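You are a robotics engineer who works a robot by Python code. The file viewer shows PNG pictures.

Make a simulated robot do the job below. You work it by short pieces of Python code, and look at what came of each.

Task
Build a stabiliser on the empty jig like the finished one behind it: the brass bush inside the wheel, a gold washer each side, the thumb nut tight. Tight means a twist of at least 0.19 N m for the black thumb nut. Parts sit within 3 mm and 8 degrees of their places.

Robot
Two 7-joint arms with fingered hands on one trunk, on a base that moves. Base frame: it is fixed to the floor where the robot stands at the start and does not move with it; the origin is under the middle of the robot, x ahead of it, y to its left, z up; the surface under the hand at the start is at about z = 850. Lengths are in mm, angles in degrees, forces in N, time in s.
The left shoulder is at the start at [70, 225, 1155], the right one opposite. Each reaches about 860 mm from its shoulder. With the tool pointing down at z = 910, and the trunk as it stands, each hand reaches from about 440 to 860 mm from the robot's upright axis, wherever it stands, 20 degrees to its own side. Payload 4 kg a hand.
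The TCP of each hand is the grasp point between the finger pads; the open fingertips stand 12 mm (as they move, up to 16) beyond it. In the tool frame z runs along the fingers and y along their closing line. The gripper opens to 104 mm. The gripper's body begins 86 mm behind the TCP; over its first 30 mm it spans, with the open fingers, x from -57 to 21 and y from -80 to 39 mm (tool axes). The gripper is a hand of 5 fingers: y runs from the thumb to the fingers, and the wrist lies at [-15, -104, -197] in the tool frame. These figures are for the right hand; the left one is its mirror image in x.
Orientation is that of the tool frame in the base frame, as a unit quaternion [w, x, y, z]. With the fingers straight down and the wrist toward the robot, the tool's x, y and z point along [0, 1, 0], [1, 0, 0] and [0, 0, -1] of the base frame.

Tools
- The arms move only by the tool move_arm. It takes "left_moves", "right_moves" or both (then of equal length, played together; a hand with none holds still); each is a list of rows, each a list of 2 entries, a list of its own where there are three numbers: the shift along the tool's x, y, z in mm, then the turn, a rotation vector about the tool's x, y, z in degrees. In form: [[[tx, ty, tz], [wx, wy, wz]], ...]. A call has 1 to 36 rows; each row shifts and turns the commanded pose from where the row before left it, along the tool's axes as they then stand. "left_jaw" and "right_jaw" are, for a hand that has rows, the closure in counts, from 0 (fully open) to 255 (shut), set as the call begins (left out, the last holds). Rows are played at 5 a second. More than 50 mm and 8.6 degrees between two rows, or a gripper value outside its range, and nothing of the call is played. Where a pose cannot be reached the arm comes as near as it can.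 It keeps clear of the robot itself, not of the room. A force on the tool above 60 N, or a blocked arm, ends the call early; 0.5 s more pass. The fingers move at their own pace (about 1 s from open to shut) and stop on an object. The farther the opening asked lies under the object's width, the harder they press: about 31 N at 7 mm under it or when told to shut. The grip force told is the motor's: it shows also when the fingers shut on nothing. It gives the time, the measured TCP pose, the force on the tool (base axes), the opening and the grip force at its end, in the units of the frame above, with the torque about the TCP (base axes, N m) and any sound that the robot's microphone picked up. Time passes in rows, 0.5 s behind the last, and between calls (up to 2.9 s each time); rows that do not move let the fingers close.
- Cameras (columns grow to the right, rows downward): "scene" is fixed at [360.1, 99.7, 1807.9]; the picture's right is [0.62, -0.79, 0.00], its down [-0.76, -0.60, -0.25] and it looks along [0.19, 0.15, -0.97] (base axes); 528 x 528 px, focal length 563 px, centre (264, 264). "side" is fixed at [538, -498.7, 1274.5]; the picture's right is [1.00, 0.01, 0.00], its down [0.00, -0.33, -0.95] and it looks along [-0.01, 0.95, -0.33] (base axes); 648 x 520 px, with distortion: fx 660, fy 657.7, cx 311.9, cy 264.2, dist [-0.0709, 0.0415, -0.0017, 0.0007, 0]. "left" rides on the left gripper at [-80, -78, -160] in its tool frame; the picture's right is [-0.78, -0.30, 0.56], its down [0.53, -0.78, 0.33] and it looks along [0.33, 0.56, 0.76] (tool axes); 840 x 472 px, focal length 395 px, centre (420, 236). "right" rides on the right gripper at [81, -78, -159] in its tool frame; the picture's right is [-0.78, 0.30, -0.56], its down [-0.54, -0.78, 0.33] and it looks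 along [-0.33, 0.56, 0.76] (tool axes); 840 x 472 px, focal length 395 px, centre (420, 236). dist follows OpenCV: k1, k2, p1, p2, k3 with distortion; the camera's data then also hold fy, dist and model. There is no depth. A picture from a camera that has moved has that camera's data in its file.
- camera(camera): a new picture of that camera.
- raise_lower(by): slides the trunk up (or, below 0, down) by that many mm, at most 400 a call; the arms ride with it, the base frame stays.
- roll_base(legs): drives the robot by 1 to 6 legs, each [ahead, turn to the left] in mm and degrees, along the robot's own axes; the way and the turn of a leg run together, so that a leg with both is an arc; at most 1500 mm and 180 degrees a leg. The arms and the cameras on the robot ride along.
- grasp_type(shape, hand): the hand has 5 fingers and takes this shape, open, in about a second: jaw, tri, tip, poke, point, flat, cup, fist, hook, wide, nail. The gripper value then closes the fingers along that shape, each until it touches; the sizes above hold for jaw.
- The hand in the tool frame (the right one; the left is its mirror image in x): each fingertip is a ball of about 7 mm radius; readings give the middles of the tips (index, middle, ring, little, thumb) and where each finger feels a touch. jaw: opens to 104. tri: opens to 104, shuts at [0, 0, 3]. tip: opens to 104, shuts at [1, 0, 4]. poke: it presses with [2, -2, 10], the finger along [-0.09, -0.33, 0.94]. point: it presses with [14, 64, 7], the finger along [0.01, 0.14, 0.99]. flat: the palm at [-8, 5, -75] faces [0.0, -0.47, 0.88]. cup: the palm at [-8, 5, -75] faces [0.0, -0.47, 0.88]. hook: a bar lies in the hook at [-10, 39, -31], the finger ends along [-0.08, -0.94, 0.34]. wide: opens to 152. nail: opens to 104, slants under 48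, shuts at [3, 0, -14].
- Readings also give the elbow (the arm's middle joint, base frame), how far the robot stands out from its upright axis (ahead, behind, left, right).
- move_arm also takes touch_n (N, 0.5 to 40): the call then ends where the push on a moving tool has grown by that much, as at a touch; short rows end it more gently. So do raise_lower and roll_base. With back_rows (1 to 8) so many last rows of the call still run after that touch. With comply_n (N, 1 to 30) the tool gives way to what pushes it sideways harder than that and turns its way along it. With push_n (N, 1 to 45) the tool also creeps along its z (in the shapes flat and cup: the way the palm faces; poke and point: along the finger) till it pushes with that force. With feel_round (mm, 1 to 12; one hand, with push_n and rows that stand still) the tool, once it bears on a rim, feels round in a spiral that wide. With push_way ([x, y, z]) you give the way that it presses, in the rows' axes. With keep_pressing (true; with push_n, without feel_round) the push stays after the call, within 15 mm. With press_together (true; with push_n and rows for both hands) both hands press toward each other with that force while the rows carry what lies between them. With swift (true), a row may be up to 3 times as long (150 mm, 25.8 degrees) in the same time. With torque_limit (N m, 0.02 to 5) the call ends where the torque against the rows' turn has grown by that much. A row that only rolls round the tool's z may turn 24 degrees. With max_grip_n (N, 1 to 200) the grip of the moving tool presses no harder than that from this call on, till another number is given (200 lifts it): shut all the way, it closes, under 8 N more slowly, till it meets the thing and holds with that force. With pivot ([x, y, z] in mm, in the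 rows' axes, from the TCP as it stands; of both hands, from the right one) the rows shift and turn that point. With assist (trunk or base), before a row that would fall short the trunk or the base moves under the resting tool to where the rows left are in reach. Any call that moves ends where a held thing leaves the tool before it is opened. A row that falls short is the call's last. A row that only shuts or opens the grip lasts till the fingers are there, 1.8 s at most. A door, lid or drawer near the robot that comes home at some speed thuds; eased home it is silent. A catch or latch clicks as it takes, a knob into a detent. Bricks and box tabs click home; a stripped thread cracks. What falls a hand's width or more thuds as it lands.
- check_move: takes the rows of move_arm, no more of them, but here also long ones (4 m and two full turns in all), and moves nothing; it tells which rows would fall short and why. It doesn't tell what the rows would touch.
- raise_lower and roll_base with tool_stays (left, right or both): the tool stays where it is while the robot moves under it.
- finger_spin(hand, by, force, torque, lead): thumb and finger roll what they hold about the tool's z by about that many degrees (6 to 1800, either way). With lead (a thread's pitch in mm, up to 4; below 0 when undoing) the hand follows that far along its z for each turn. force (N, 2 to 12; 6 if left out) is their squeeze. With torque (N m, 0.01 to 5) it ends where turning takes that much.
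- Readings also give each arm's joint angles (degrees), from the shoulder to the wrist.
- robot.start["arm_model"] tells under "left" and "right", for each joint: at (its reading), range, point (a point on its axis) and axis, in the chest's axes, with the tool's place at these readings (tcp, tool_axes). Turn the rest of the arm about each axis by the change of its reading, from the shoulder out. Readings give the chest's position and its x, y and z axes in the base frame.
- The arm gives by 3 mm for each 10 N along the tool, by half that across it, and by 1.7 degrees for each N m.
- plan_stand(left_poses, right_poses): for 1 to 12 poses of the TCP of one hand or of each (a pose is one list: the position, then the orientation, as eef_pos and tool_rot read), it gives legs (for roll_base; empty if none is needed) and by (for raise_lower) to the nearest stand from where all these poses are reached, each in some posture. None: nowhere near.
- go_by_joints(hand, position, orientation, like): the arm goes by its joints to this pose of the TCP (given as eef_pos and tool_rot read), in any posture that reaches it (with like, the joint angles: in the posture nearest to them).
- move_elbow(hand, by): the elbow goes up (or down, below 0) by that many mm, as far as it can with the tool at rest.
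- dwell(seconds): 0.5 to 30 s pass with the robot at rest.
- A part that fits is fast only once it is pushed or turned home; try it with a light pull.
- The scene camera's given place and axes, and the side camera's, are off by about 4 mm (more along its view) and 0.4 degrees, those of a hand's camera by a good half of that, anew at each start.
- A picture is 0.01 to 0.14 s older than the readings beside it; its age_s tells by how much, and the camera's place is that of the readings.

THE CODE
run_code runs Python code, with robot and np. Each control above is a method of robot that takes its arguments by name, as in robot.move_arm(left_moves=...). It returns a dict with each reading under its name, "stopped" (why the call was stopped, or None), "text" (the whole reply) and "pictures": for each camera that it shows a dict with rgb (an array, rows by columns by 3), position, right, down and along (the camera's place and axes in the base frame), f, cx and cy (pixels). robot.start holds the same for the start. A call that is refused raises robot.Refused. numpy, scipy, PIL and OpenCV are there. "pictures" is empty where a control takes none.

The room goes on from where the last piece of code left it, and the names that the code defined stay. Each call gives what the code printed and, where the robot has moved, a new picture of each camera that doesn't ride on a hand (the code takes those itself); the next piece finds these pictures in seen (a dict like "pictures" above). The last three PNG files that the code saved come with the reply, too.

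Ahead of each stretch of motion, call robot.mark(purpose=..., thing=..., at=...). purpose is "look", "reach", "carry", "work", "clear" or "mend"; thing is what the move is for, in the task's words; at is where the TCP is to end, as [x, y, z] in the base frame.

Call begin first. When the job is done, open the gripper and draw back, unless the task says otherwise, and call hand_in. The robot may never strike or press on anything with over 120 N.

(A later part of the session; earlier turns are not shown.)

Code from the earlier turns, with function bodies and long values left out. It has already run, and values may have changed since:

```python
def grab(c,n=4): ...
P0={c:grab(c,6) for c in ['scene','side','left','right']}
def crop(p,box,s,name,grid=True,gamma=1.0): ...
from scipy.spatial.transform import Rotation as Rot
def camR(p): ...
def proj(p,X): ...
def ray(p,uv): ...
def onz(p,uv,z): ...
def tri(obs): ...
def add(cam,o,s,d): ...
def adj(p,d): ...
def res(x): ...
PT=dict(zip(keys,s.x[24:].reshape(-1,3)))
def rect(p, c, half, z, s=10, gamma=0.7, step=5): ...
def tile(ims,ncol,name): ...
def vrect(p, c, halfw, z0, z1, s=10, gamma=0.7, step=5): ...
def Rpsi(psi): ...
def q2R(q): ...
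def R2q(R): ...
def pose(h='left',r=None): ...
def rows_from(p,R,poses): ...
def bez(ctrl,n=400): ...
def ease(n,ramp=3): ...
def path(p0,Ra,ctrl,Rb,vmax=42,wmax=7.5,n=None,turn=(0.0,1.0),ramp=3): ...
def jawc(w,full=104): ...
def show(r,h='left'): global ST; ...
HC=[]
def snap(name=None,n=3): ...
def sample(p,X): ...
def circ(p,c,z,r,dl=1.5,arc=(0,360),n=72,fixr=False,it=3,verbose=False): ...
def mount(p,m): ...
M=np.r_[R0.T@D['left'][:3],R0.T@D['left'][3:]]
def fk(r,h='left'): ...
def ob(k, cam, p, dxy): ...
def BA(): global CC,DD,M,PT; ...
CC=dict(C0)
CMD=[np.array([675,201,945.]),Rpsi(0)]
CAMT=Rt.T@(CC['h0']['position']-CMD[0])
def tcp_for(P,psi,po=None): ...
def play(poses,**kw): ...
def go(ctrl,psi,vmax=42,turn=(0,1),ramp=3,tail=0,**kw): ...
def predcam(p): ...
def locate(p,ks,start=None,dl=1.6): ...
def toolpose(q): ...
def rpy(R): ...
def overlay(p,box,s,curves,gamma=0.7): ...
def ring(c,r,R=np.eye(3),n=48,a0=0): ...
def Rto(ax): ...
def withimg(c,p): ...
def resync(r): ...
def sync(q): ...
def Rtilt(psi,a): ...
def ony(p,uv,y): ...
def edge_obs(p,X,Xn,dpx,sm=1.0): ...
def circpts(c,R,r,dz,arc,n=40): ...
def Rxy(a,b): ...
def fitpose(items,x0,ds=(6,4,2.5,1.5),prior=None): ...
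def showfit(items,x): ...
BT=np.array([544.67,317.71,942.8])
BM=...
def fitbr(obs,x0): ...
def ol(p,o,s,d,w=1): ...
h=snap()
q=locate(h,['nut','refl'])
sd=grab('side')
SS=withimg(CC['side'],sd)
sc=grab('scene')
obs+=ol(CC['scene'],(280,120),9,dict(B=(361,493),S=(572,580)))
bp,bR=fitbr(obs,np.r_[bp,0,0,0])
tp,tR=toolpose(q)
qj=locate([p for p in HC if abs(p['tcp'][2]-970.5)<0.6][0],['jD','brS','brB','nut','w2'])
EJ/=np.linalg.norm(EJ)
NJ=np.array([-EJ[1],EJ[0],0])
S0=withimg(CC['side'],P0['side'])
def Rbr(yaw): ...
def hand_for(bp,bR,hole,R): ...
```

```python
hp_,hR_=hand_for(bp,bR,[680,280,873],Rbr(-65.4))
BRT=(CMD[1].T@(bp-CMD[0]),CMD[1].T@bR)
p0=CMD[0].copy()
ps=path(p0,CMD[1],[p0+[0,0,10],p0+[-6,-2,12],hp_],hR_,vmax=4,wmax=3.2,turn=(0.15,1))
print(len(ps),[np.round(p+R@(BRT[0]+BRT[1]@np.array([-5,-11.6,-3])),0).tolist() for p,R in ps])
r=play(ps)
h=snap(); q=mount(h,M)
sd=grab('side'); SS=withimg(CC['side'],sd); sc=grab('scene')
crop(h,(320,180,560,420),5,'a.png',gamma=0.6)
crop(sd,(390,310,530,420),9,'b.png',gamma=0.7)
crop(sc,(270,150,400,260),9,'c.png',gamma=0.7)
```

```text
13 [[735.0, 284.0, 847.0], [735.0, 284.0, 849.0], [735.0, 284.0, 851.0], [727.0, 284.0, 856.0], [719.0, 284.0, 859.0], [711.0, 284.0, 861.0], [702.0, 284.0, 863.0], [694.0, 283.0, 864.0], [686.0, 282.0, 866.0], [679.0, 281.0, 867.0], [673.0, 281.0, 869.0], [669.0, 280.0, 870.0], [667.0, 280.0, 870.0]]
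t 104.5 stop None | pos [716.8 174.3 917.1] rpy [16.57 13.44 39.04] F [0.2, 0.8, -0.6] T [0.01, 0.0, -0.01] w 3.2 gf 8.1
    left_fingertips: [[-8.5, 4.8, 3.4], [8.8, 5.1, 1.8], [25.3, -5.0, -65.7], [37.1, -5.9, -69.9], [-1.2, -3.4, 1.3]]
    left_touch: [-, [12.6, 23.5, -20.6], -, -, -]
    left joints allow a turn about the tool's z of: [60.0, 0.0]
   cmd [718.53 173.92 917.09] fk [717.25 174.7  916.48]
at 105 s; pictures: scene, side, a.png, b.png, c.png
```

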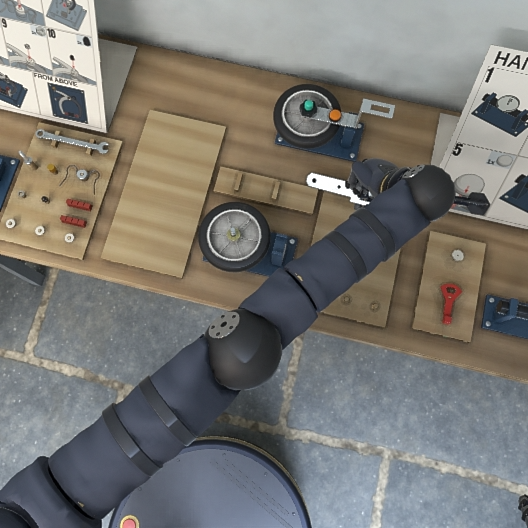

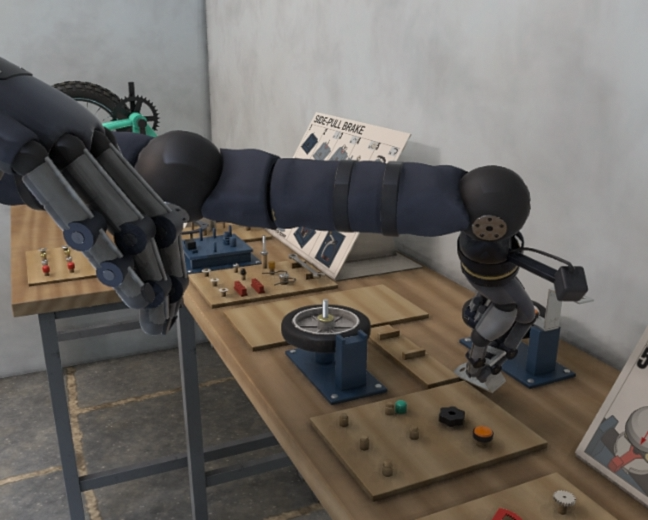

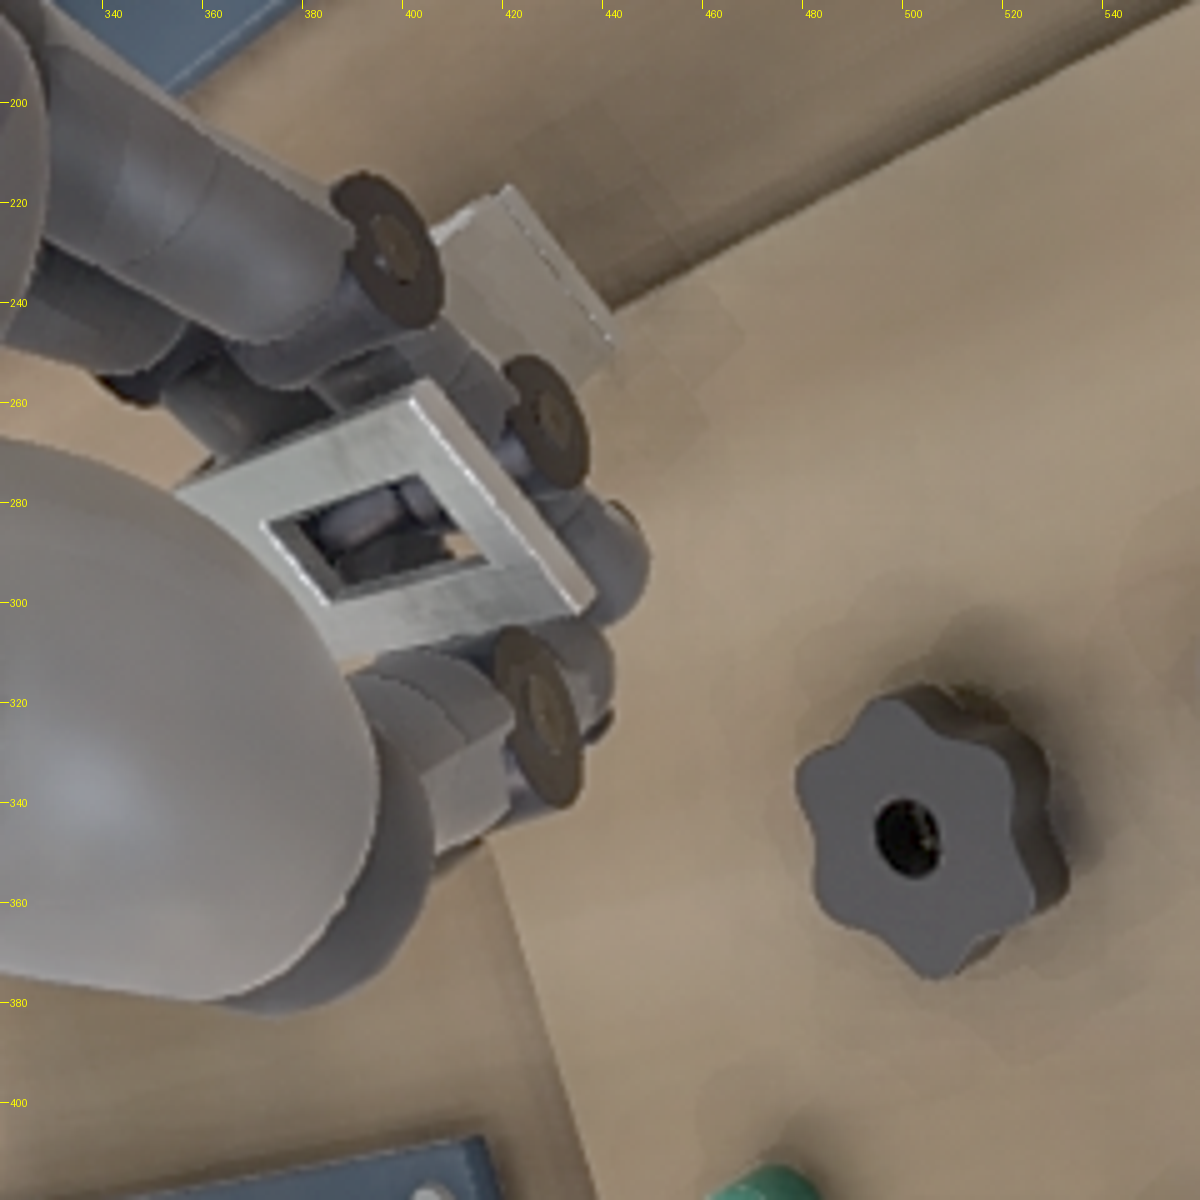

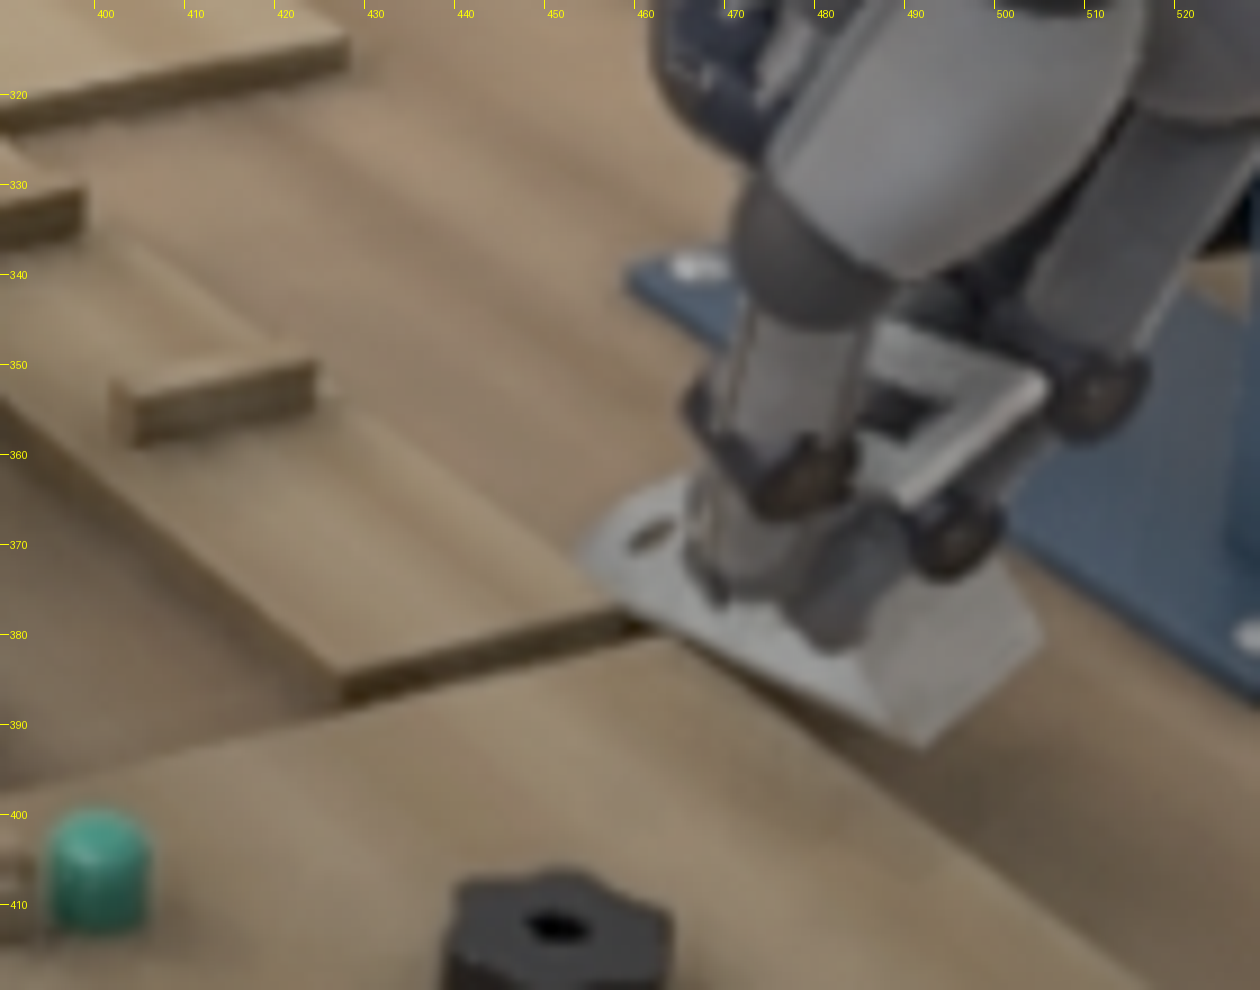

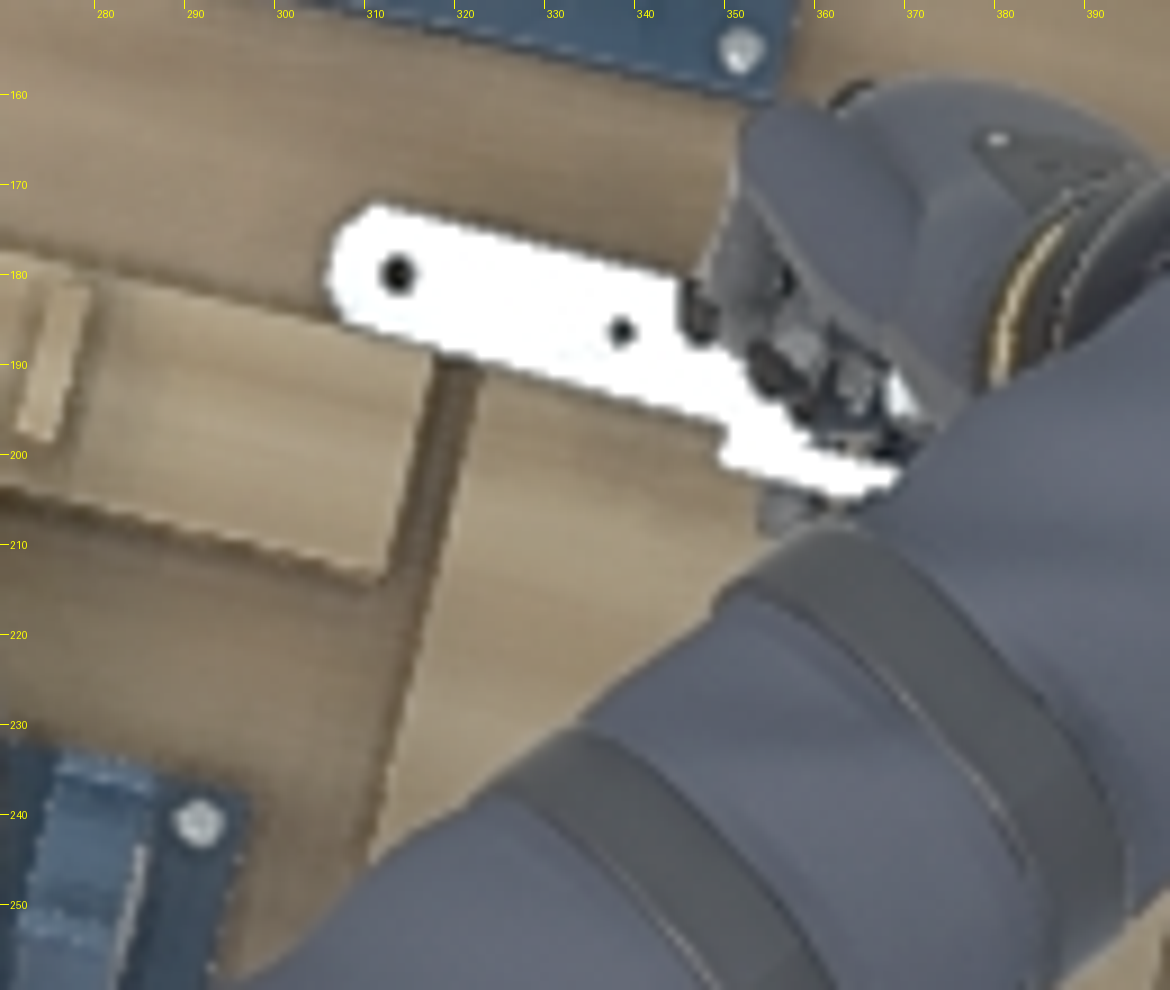

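```python
q=locate(h,['nut']); sync(q)
obs=ol(q,(320,180),5,dict(tBR=(413,397),tFR=(578,612),sBL=(266,524),sBR=(418,475),sFR=(490,562),sFL=(330,600),lB=(510,185),lF=(617,345)))
obs+=ol(SS,(390,310),9,dict(B=(652,535),tBR=(1040,378),tFR=(903,500),lF=(925,750),lB=(1045,635)))
obs+=ol(CC['scene'],(270,150),9,dict(B=(398,273),S=(621,330)))
bp,bR=fitbr(obs,np.r_[bp,0,0,0])
tp,tR=toolpose(q)
def rb(X): return np.array([X@EJ,X@NJ,X[2]])
for k,v in list(BM.items())+[('nose',(-12,0,-3)),('noseF',(-5,-11.6,-3)),('com',(69,0,19)),('tab',(105,0,54))]: X=bp+bR@np.array(v); print(k,X,'r,b,z',rb(X),'tool',tR.T@(X-tp))
print('tcp',rb(tp),'board',rb(PT['BR']),rb(PT['FL']),'mD',rb(PT['mD']),'nut',rb(PT['nut']),'cap',rb(PT['cap']),'refl',rb(PT['refl']))
for uv in ((433,356),(385,565),(478,368)): print(rb(onz(CC['scene'],np.array(uv)/9+(270,150),854)))
```

```text
nut [-1.35 -0.13] 0.05;
  d [ 1.2   0.21 -0.16  0.   -0.01 -0.01] res 0.0394992541205852 tcp [714.39 173.76 919.38] cmd [718.53 173.92 917.09]
   sync [-0.23  0.34  1.56] [16.59 13.44 38.96]
hole [728.22 283.61 857.86] yaw,pitch,roll [-73.57 -14.22  31.18] res [-0.2 -0.1 -0.2 -0.8 -0.4  0.2  0.3 -1.   0.7  1.  -0.3  1.   0.6 -0.2  1.9 -2.1 -0.2 -0.9 -0.7 -0.4 -0.9 -1.1 -0.7 -0.4  0.2  0.4 -0.7 -0.3 -0.6
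 -0.1]
B [728.22 283.61 857.86] r,b,z [ 45.17 780.2  857.86] tool [63.71 88.5  62.12]
S [741.38 238.98 869.65] r,b,z [ 91.23 773.59 869.65] tool [24.61 68.42 42.83]
tBL [730.06 209.94 931.52] r,b,z [112.93 751.21 931.52] tool [ 25.17  27.72 -13.23]
tFL [711.86 201.49 919.88] r,b,z [113.03 731.14 919.88] tool [25.33 11.49  3.36]
tBR [744.48 161.03 944.44] r,b,z [163.4  743.96 944.44] tool [-17.67   5.71 -34.37]
tFR [726.28 152.59 932.8 ] r,b,z [163.5 723.9 932.8] tool [-17.52 -10.51 -17.78]
lF [745.46 195.54 871.66] r,b,z [132.43 759.22 871.66] tool [-11.26  44.48  35.96]
lB [763.67 203.99 883.31] r,b,z [132.33 779.29 883.31] tool [-11.42  60.7   19.37]
sBL [728.69 194.15 931.48] r,b,z [126.71 743.39 931.48] tool [ 13.49  17.04 -14.  ]
sBR [737.54 165.03 939.35] r,b,z [156.88 739.32 939.35] tool [-12.12   4.09 -26.84]
sFR [728.83 161.33 933.75] r,b,z [156.62 729.85 933.75] tool [-11.78  -3.46 -18.85]
sFL [720.5  190.3  926.24] r,b,z [126.81 734.34 926.24] tool [13.52  9.7  -6.54]
nose [726.6  294.6  852.43] r,b,z [ 34.51 783.3  852.43] tool [71.75 95.26 68.66]
noseF [719.42 283.87 848.32] r,b,z [ 41.27 772.3  848.32] tool [66.12 84.22 74.14]
com [736.57 220.5  890.57] r,b,z [106.03 761.52 890.57] tool [18.53 48.62 23.51]
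tab [726.98 188.96 928.44] r,b,z [130.72 739.67 928.44] tool [  9.51  13.28 -10.99]
tcp [140.48 725.66 918.65] board [221.88 766.92 854.1 ] [ 68.3  548.71 853.25] mD [103.93 846.24 853.71] nut [143.56 693.5  867.34] cap [ 99.46 651.76 867.37] refl [195.36 697.32 872.  ]
[ 57.19 765.72 854.  ]
[ 57.56 719.96 854.  ]
[ 66.54 765.36 854.  ]
at 105 s; pictures: none, as the robot has not moved
```

```python
def W(r_,b_,z_): return EJ*r_+NJ*b_+np.array([0,0,z_])
robot.mark(purpose='mend',thing='bracket',at=list(np.round(W(152,783,890))))
tgt=W(147,783,908)
ps=path(CMD[0],CMD[1],[W(142,755,917),tgt],Rpsi(24.6),vmax=6,wmax=3.2)
print(len(ps),robot.check_move(left_moves=rows_from(CMD[0],CMD[1],ps+[(W(153,783,888),Rpsi(24.6))]))['text'][:300])
```

```text
13 every row is in reach
left fingertips at the last pose, as now bent (base frame): [[784.0, 180.0, 885.0], [778.0, 196.0, 886.0], [761.0, 207.0, 953.0], [755.0, 217.0, 957.0], [773.0, 183.0, 887.0]]
at 105 s; pictures: scene, side
```

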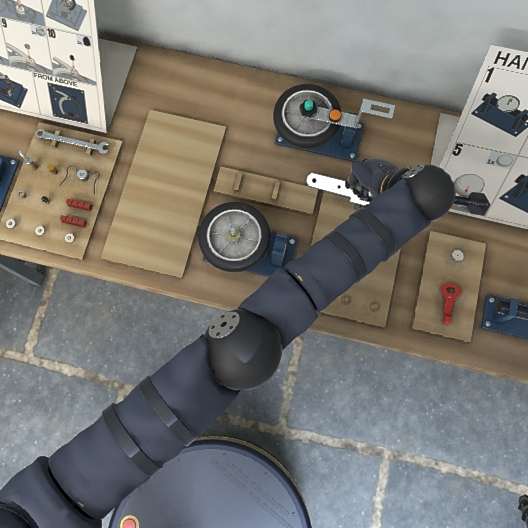

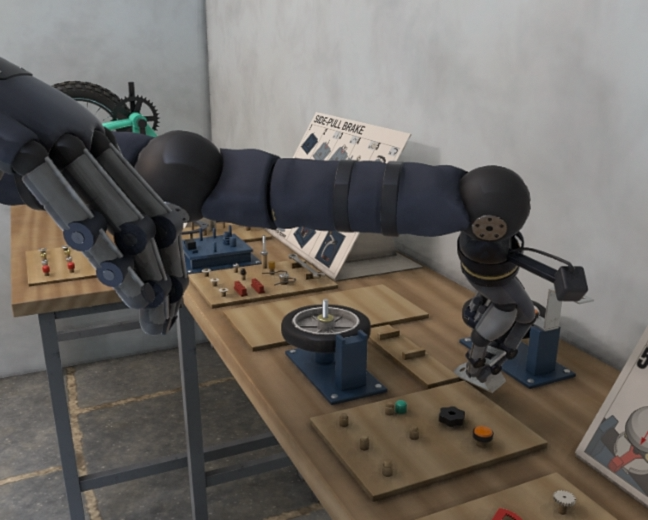

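```python
r=play(ps)
h=snap(); q=locate(h,['refl']); sync(q)
sd=grab('side'); SS=withimg(CC['side'],sd); sc=grab('scene')
crop(h,(320,180,560,420),5,'a.png',gamma=0.6)
crop(sd,(440,310,580,420),9,'b.png',gamma=0.7)
crop(sc,(280,120,410,230),9,'c.png',gamma=0.7)
```

```text
t 107.6 stop None | pos [773.4 190.9 907.2] rpy [-0.77 -0.5  24.09] F [0.3, 0.3, -0.2] T [-0.04, 0.01, 0.04] w 0.3 gf 8.9
    left_fingertips: [[-7.7, 5.3, 3.3], [9.3, 3.3, 3.1], [25.3, -5.0, -65.7], [36.4, -6.0, -69.7], [0.9, -4.1, 2.2]]
    left_touch: [[-9.0, 14.2, -30.2], -, -, -, [-2.3, -7.1, -18.2]]
    left joints allow a turn about the tool's z of: [60.0, -30.0]
   cmd [773.15 192.19 908.  ] fk [773.4  189.19 906.51]
   refl [0.08 0.19] 0.04;
  d [-0.08 -0.17 -0.02 -0.    0.    0.  ] res 0.0053722015334187745 tcp [769.35 192.85 908.04] cmd [773.15 192.19 908.  ]
   sync [-0.4  -1.1  -0.31] [-0.79 -0.57 24.04]
at 108 s; pictures: scene, side, a.png, b.png, c.png
```

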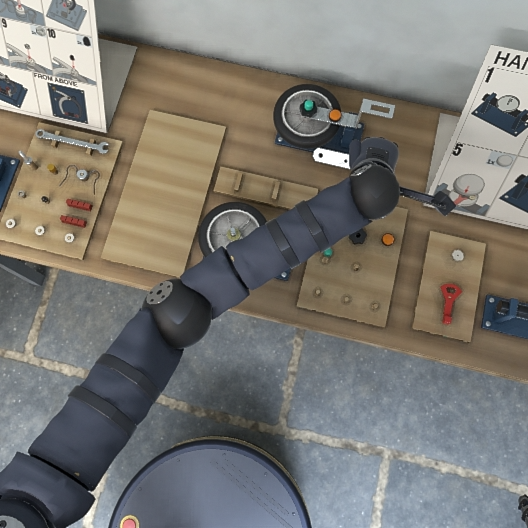

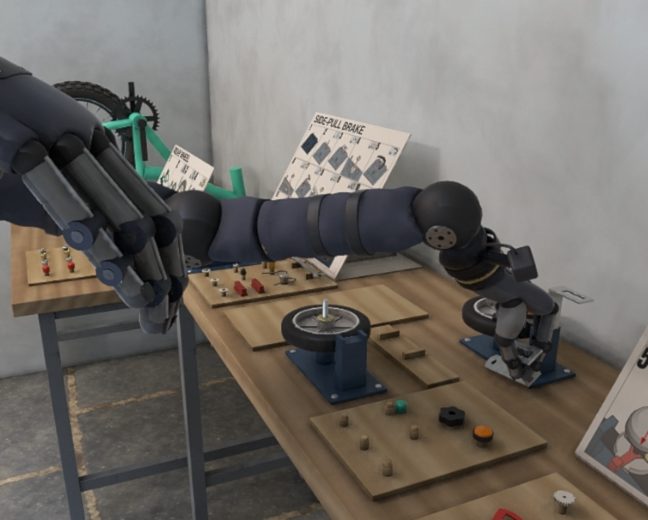

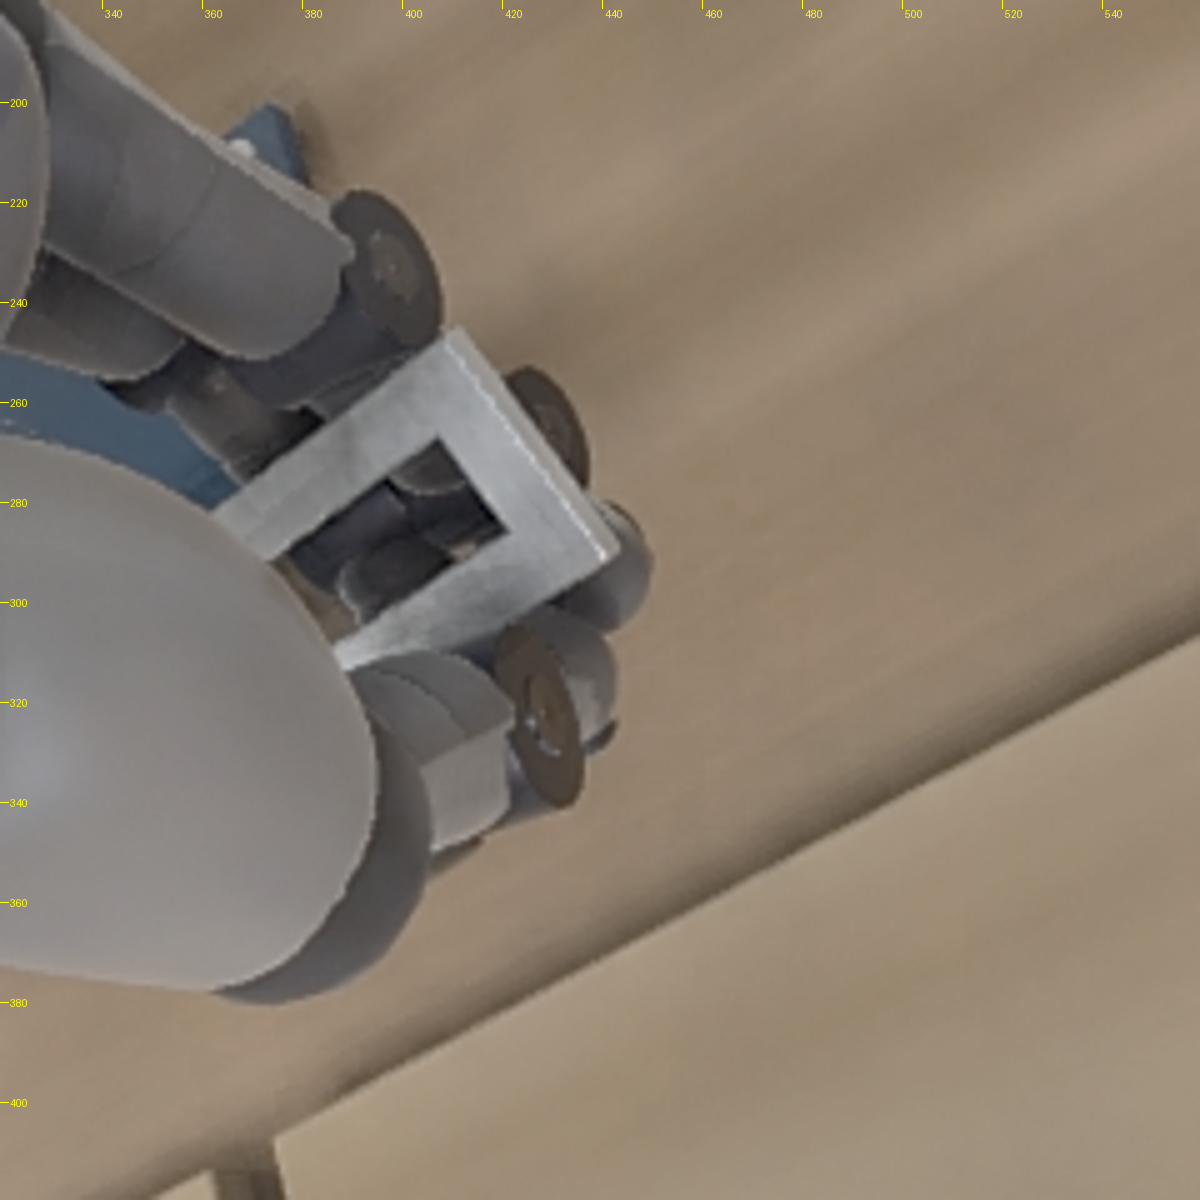

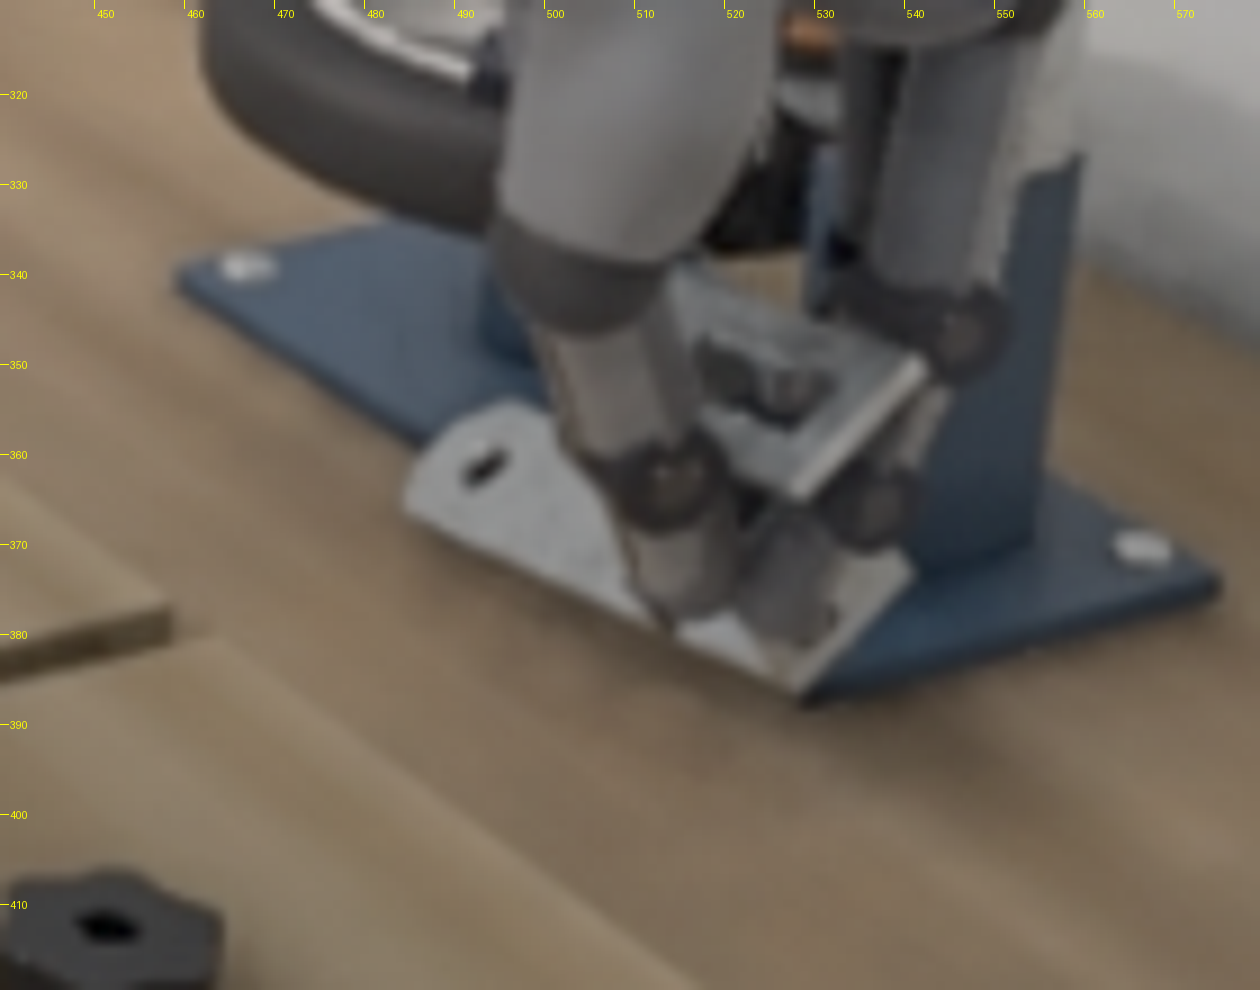

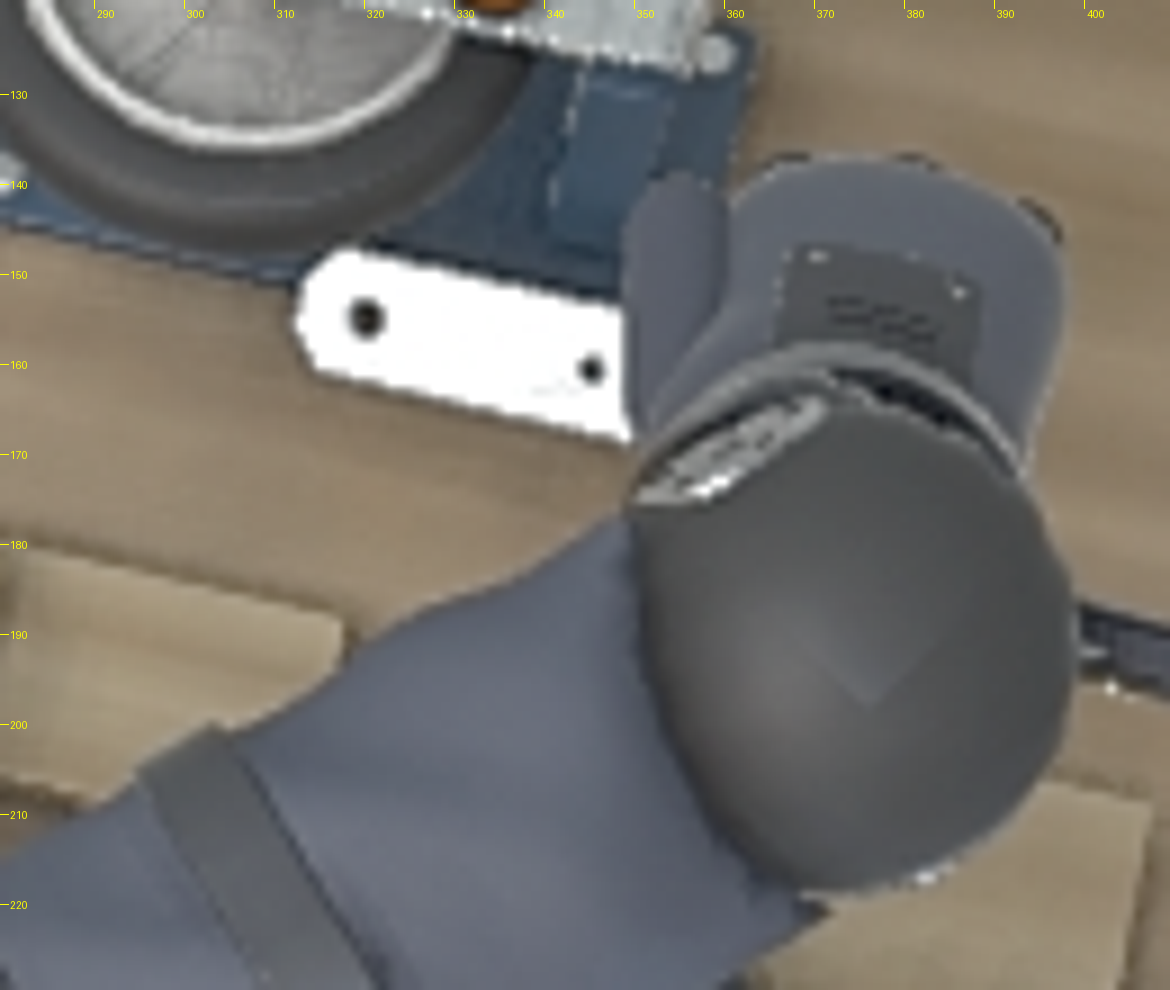

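```python
obs=ol(q,(320,180),5,dict(tBR=(445,335),tFR=(606,560),sBR=(439,438),sFR=(510,532)))
obs+=ol(SS,(440,310),9,dict(B=(486,468),tBR=(915,360),tFR=(792,490),lF=(795,692),lB=(916,573)))
obs+=ol(CC['scene'],(280,120),9,dict(B=(367,317),S=(592,369)))
bp,bR=fitbr(obs,np.r_[bp,0,0,0])
tp,tR=toolpose(q)
def listbr():
    for k,v in list(BM.items())[:8]+[('nose',(-12,0,-3)),('noseF',(-5,-11.6,-3)),('com',(69,0,19)),('tab',(115,0,54))]: X=bp+bR@np.array(v); print(k,'r,b,z',rb(X),'tool',tR.T@(X-tp))
listbr(); print(rb(tp))
```

```text
hole [775.71 303.47 857.38] yaw,pitch,roll [-72.01 -12.73  36.76] res [ 0.1  0.3 -0.  -1.   0.  -0.6  0.2  1.2 -0.  -0.1 -0.4 -0.3 -0.4 -0.6  0.5  0.2 -0.4  0.4 -0.2 -0.2 -0.2 -0.2]
B r,b,z [ 46.88 831.63 857.38] tool [102.12  47.98  49.38]
S r,b,z [ 93.39 826.25 867.96] tool [55.42 43.15 39.4 ]
tBL r,b,z [117.15 799.12 927.1 ] tool [ 30.57  16.83 -19.67]
tFL r,b,z [118.06 780.3  913.56] tool [29.67 -2.1  -6.3 ]
tBR r,b,z [168.12 793.22 938.69] tool [-20.61  11.54 -30.61]
tFR r,b,z [169.03 774.41 925.15] tool [-21.51  -7.4  -17.23]
lF r,b,z [135.27 813.86 868.09] tool [13.42 31.16 39.73]
lB r,b,z [134.37 832.68 881.64] tool [14.32 50.1  26.36]
nose r,b,z [ 35.99 834.7  852.39] tool [113.11  50.9   54.25]
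noseF r,b,z [ 43.22 824.51 847.16] tool [105.85  40.72  59.48]
com r,b,z [109.1  812.99 887.43] tool [39.31 30.23 20.02]
tab r,b,z [145.13 787.73 924.92] tool [  2.52   5.7  -17.21]
[147.83 782.18 907.69]
at 108 s; pictures: none, as the robot has not moved
```

```python
ps=path(CMD[0],CMD[1],[W(150,790,906)],Rpsi(14),vmax=3,wmax=2.5)
r=play(ps+[ps[-1]],left_jaw=jawc(11))
h=snap(); q=locate(h,['refl']); sync(q)
sd=grab('side'); SS=withimg(CC['side'],sd); sc=grab('scene')
crop(h,(320,180,560,420),5,'a.png',gamma=0.6)
crop(sd,(440,310,580,420),9,'b.png',gamma=0.7)
crop(sc,(280,120,410,230),9,'c.png',gamma=0.7)
```

```text
t 109.9 stop None | pos [781.7 192.5 906.2] rpy [-0.49 -0.68 13.24] F [-1.7, -0.2, 0.1] T [-0.02, 0.03, 0.0] w 11.8 gf 6.9
    left_fingertips: [[-8.0, 11.4, 2.9], [8.9, 9.8, 2.5], [25.8, -6.4, -58.1], [36.9, -7.9, -63.9], [-1.2, -9.4, 1.7]]
    left_touch: [[-8.5, 14.1, -9.7], -, -, -, [-0.6, -10.4, -11.5]]
    left joints allow a turn about the tool's z of: [50.0, -30.0]
   cmd [780.76 192.38 906.  ] fk [781.42 190.92 906.14]
   refl [ 0.41 -0.93] 0.09;
  d [-0.39  0.88  0.07  0.01  0.01  0.  ] res 0.01904745132560493 tcp [777.74 194.48 905.81] cmd [780.76 192.38 906.  ]
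   sync [-0.01  0.61 -0.01] [-0.44 -0.58 13.33]
at 110 s; pictures: scene, side, a.png, b.png, c.png
```

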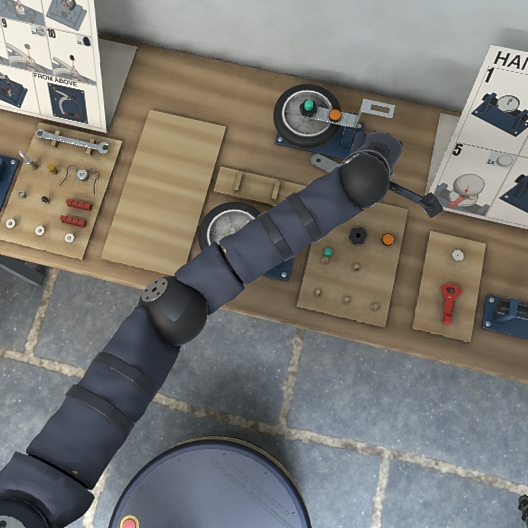

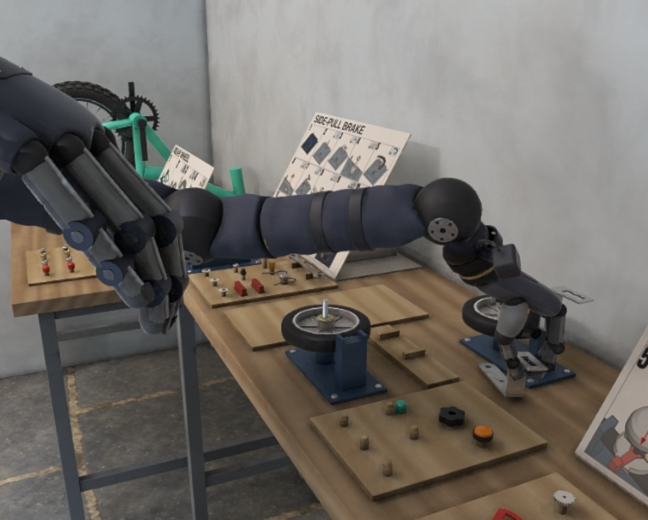

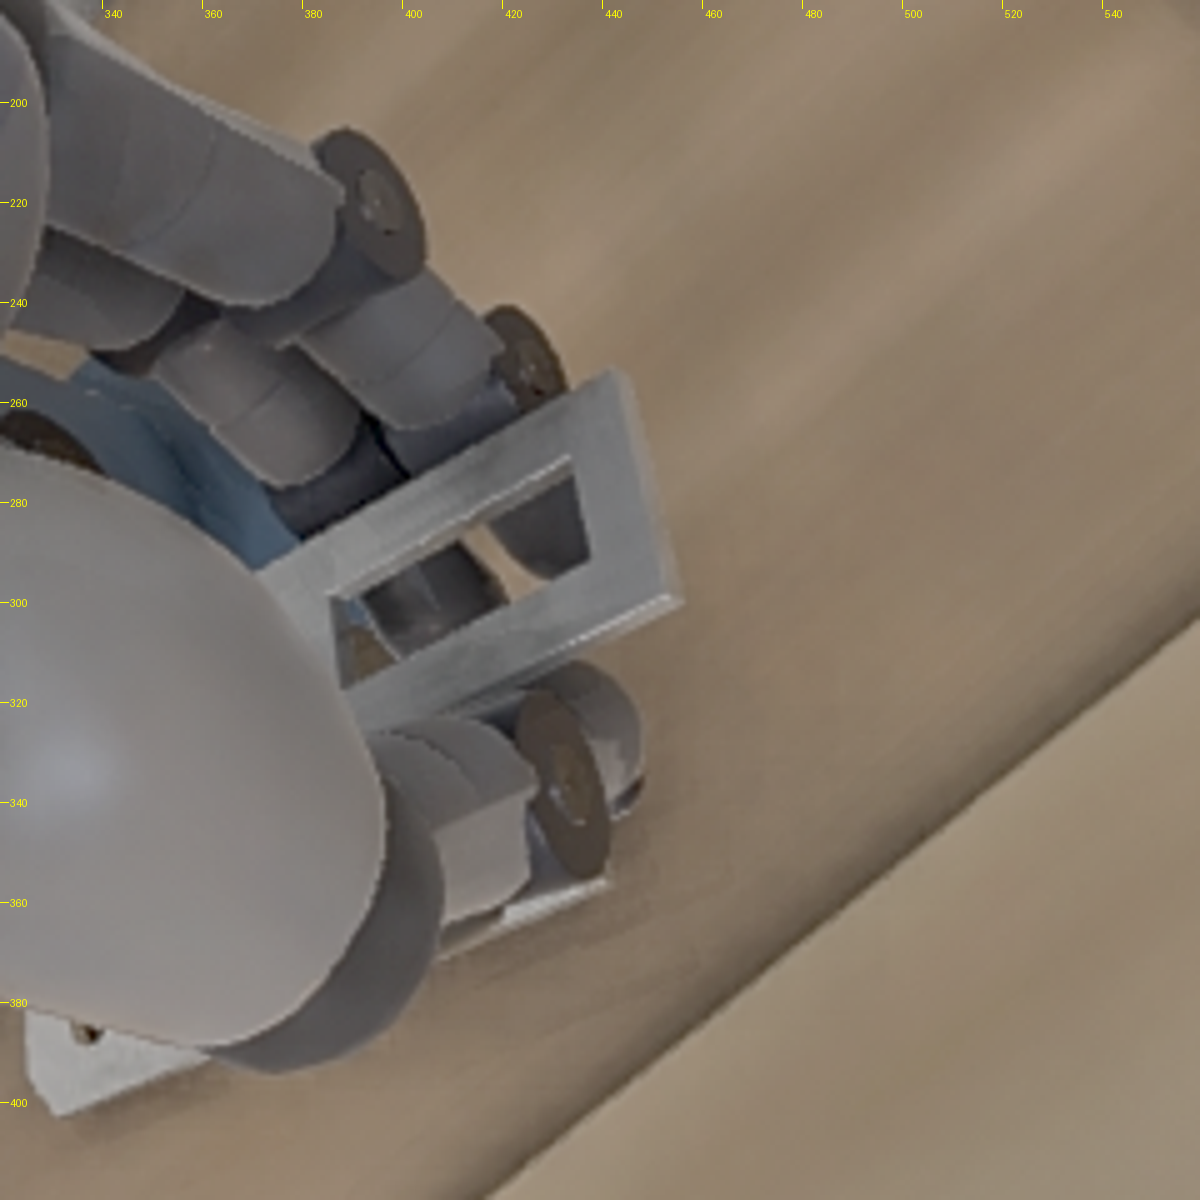

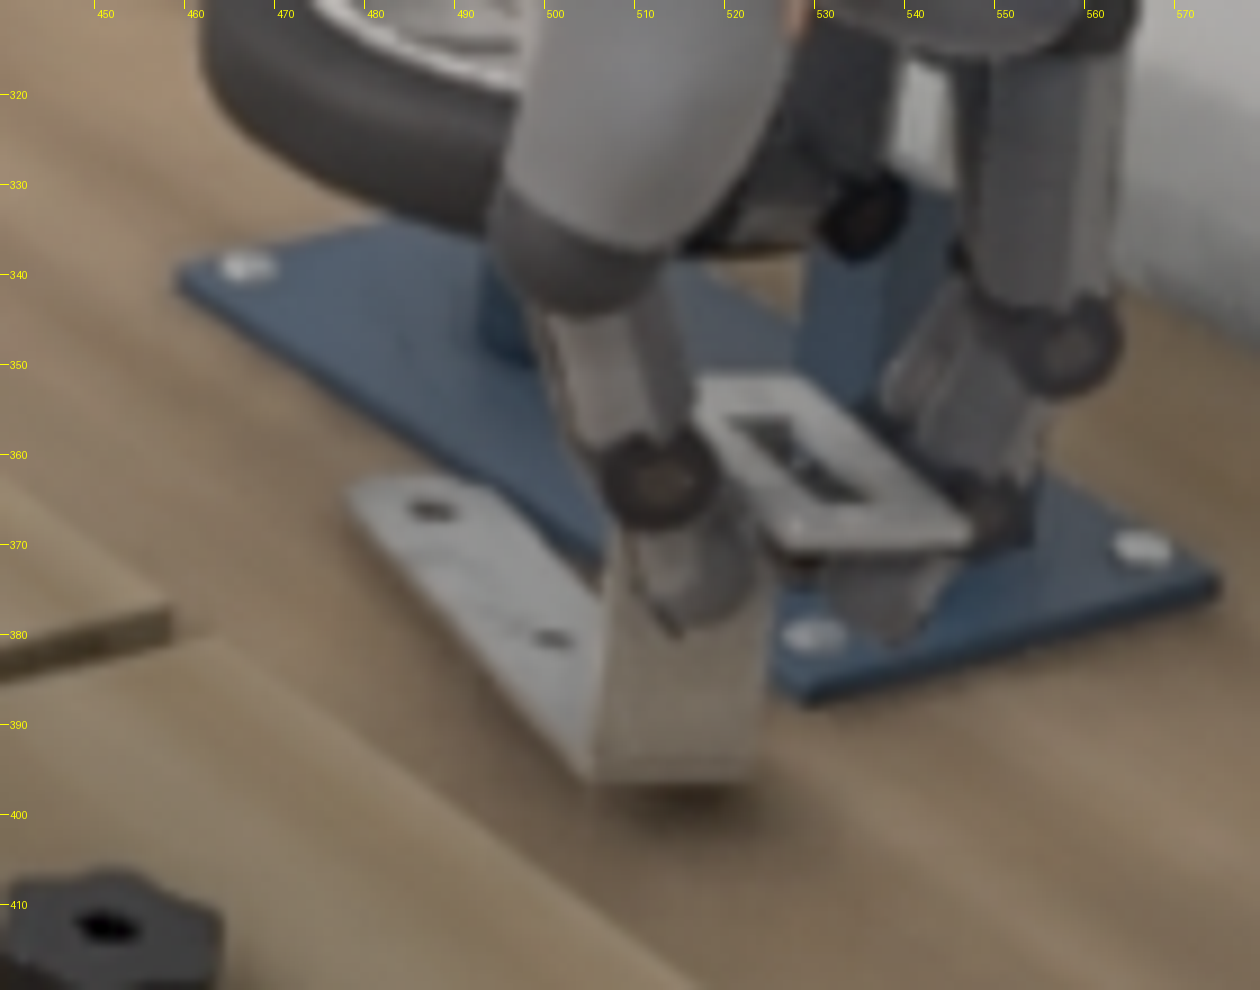

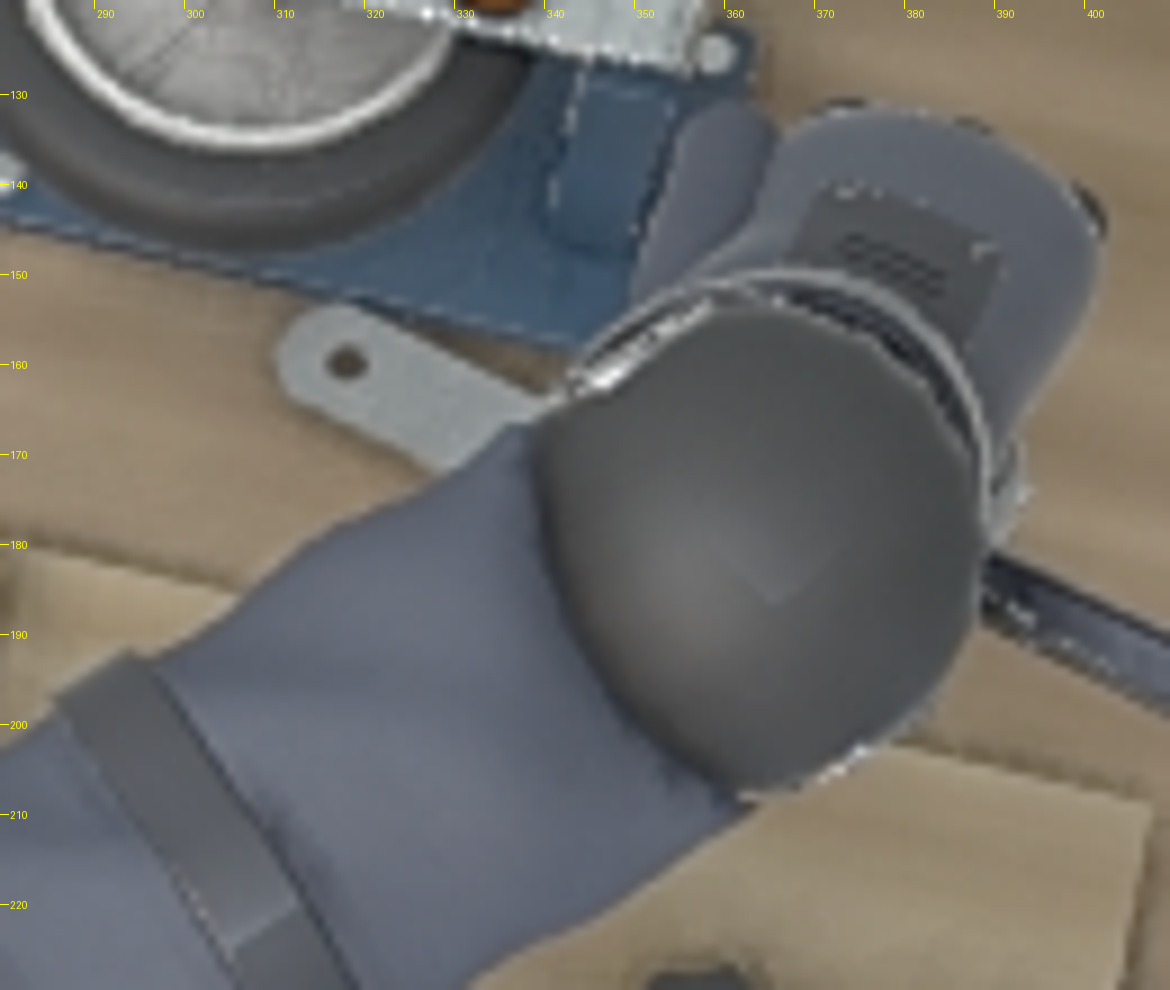

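```python
obs=ol(q,(320,180),5,dict(tBR=(615,368),tFR=(668,595),sBR=(570,456),sFR=(591,562),sBL=(331,596),sFL=(341,690),B=(87,1028)))
obs+=ol(SS,(440,310),9,dict(B=(433,511),S=(552,638),tBR=(970,527),tFR=(785,532),tBL=(797,373),lF=(587,783),lB=(752,783)))
obs+=ol(CC['scene'],(280,120),9,dict(B=(347,362)))
bp,bR=fitbr(obs,np.r_[bp,0,0,0])
tp,tR=toolpose(q); listbr(); print(rb(tp))
qw=locate([p for p in HC if abs(p['tcp'][2]-855.9)<0.1][0],['w1','p2']); tw,Rw=toolpose(qw)
X=tri([(qw,(446,391)),(CC['side'],(312.8,427.7))]); print('thumb DIP disc',Rw.T@(X-tw))
```

```text
hole [767.12 301.18 851.28] yaw,pitch,roll [-82.99  -4.9   -3.24] res [ 0.  -1.   0.2 -1.2  0.3  0.2  0.2  0.5 -1.   0.1 -0.4  0.9 -0.1 -3.  -0.4 -0.1 -0.2  0.2 -0.5  0.2  0.9 -0.2 -0.6  0.4 -0.3  0.4 -0.9  0.2 -0.1
  0.3]
B r,b,z [ 45.38 822.87 851.28] tool [108.85  11.12  54.  ]
S r,b,z [ 90.97 808.43 855.38] tool [61.29  5.89 50.21]
tBL r,b,z [128.06 812.14 913.77] tool [25.19 17.38 -7.8 ]
tFL r,b,z [120.96 790.09 915.08] tool [27.84 -5.62 -9.36]
tBR r,b,z [178.02 796.31 918.27] tool [-26.94  11.65 -11.96]
tFR r,b,z [170.92 774.26 919.57] tool [-24.29 -11.34 -13.52]
lF r,b,z [127.5  784.52 856.64] tool [ 20.78 -10.4   49.09]
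lB r,b,z [134.61 806.57 855.33] tool [18.13 12.59 50.66]
nose r,b,z [ 34.18 826.25 847.27] tool [120.53  12.2   57.93]
noseF r,b,z [ 37.27 813.12 848.52] tool [114.92  -0.06  56.6 ]
com r,b,z [109.7  803.62 876.07] tool [41.82  5.05 29.65]
tab r,b,z [151.14 792.56 914.82] tool [-1.28  2.69 -8.8 ]
[149.44 790.25 905.99]
   w1 [-0.01  0.21] 0.19;   p2 [0.41 0.36] 0.16;
  d [-0.07 -0.07 -0.4   0.01  0.   -0.02] res 0.331506808301981 tcp [575.1  133.81 856.75] cmd [780.75 192.98 905.99]
thumb DIP disc [ -8.27 -44.95 -16.83]
at 110 s; pictures: none, as the robot has not moved
```

```python
piv=bp+bR@np.array([-8,0,-3])
dR=Rbr(5.0)
p1=piv+dR@(CMD[0]-piv)+EJ*3; R1=dR@Rpsi(13.5)
ps=path(CMD[0],CMD[1],[p1-[0,0,2],p1-[0,0,11.5]],R1,vmax=3.5,wmax=2.5,turn=(0,0.6))
print(rb(p1),robot.check_move(left_moves=rows_from(CMD[0],CMD[1],ps))['text'][:250])
ps2=path(CMD[0],CMD[1],[p1-[0,0,2],p1-[0,0,11.5]],Rpsi(13),vmax=3.5,wmax=2.5,turn=(0,0.6))
print(robot.check_move(left_moves=rows_from(CMD[0],CMD[1],ps2))['text'][:250])
```

```text
[155.05 800.09 905.99] every row is in reach
left fingertips at the last pose, as now bent (base frame): [[806.0, 187.0, 892.0], [800.0, 203.0, 892.0], [778.0, 213.0, 953.0], [774.0, 224.0, 958.0], [784.0, 187.0, 893.0]]
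every row is in reach
left fingertips at the last pose, as now bent (base frame): [[806.0, 185.0, 892.0], [801.0, 202.0, 892.0], [780.0, 214.0, 953.0], [777.0, 226.0, 958.0], [784.0, 188.0, 893.0]]
at 110 s; pictures: scene, side
```

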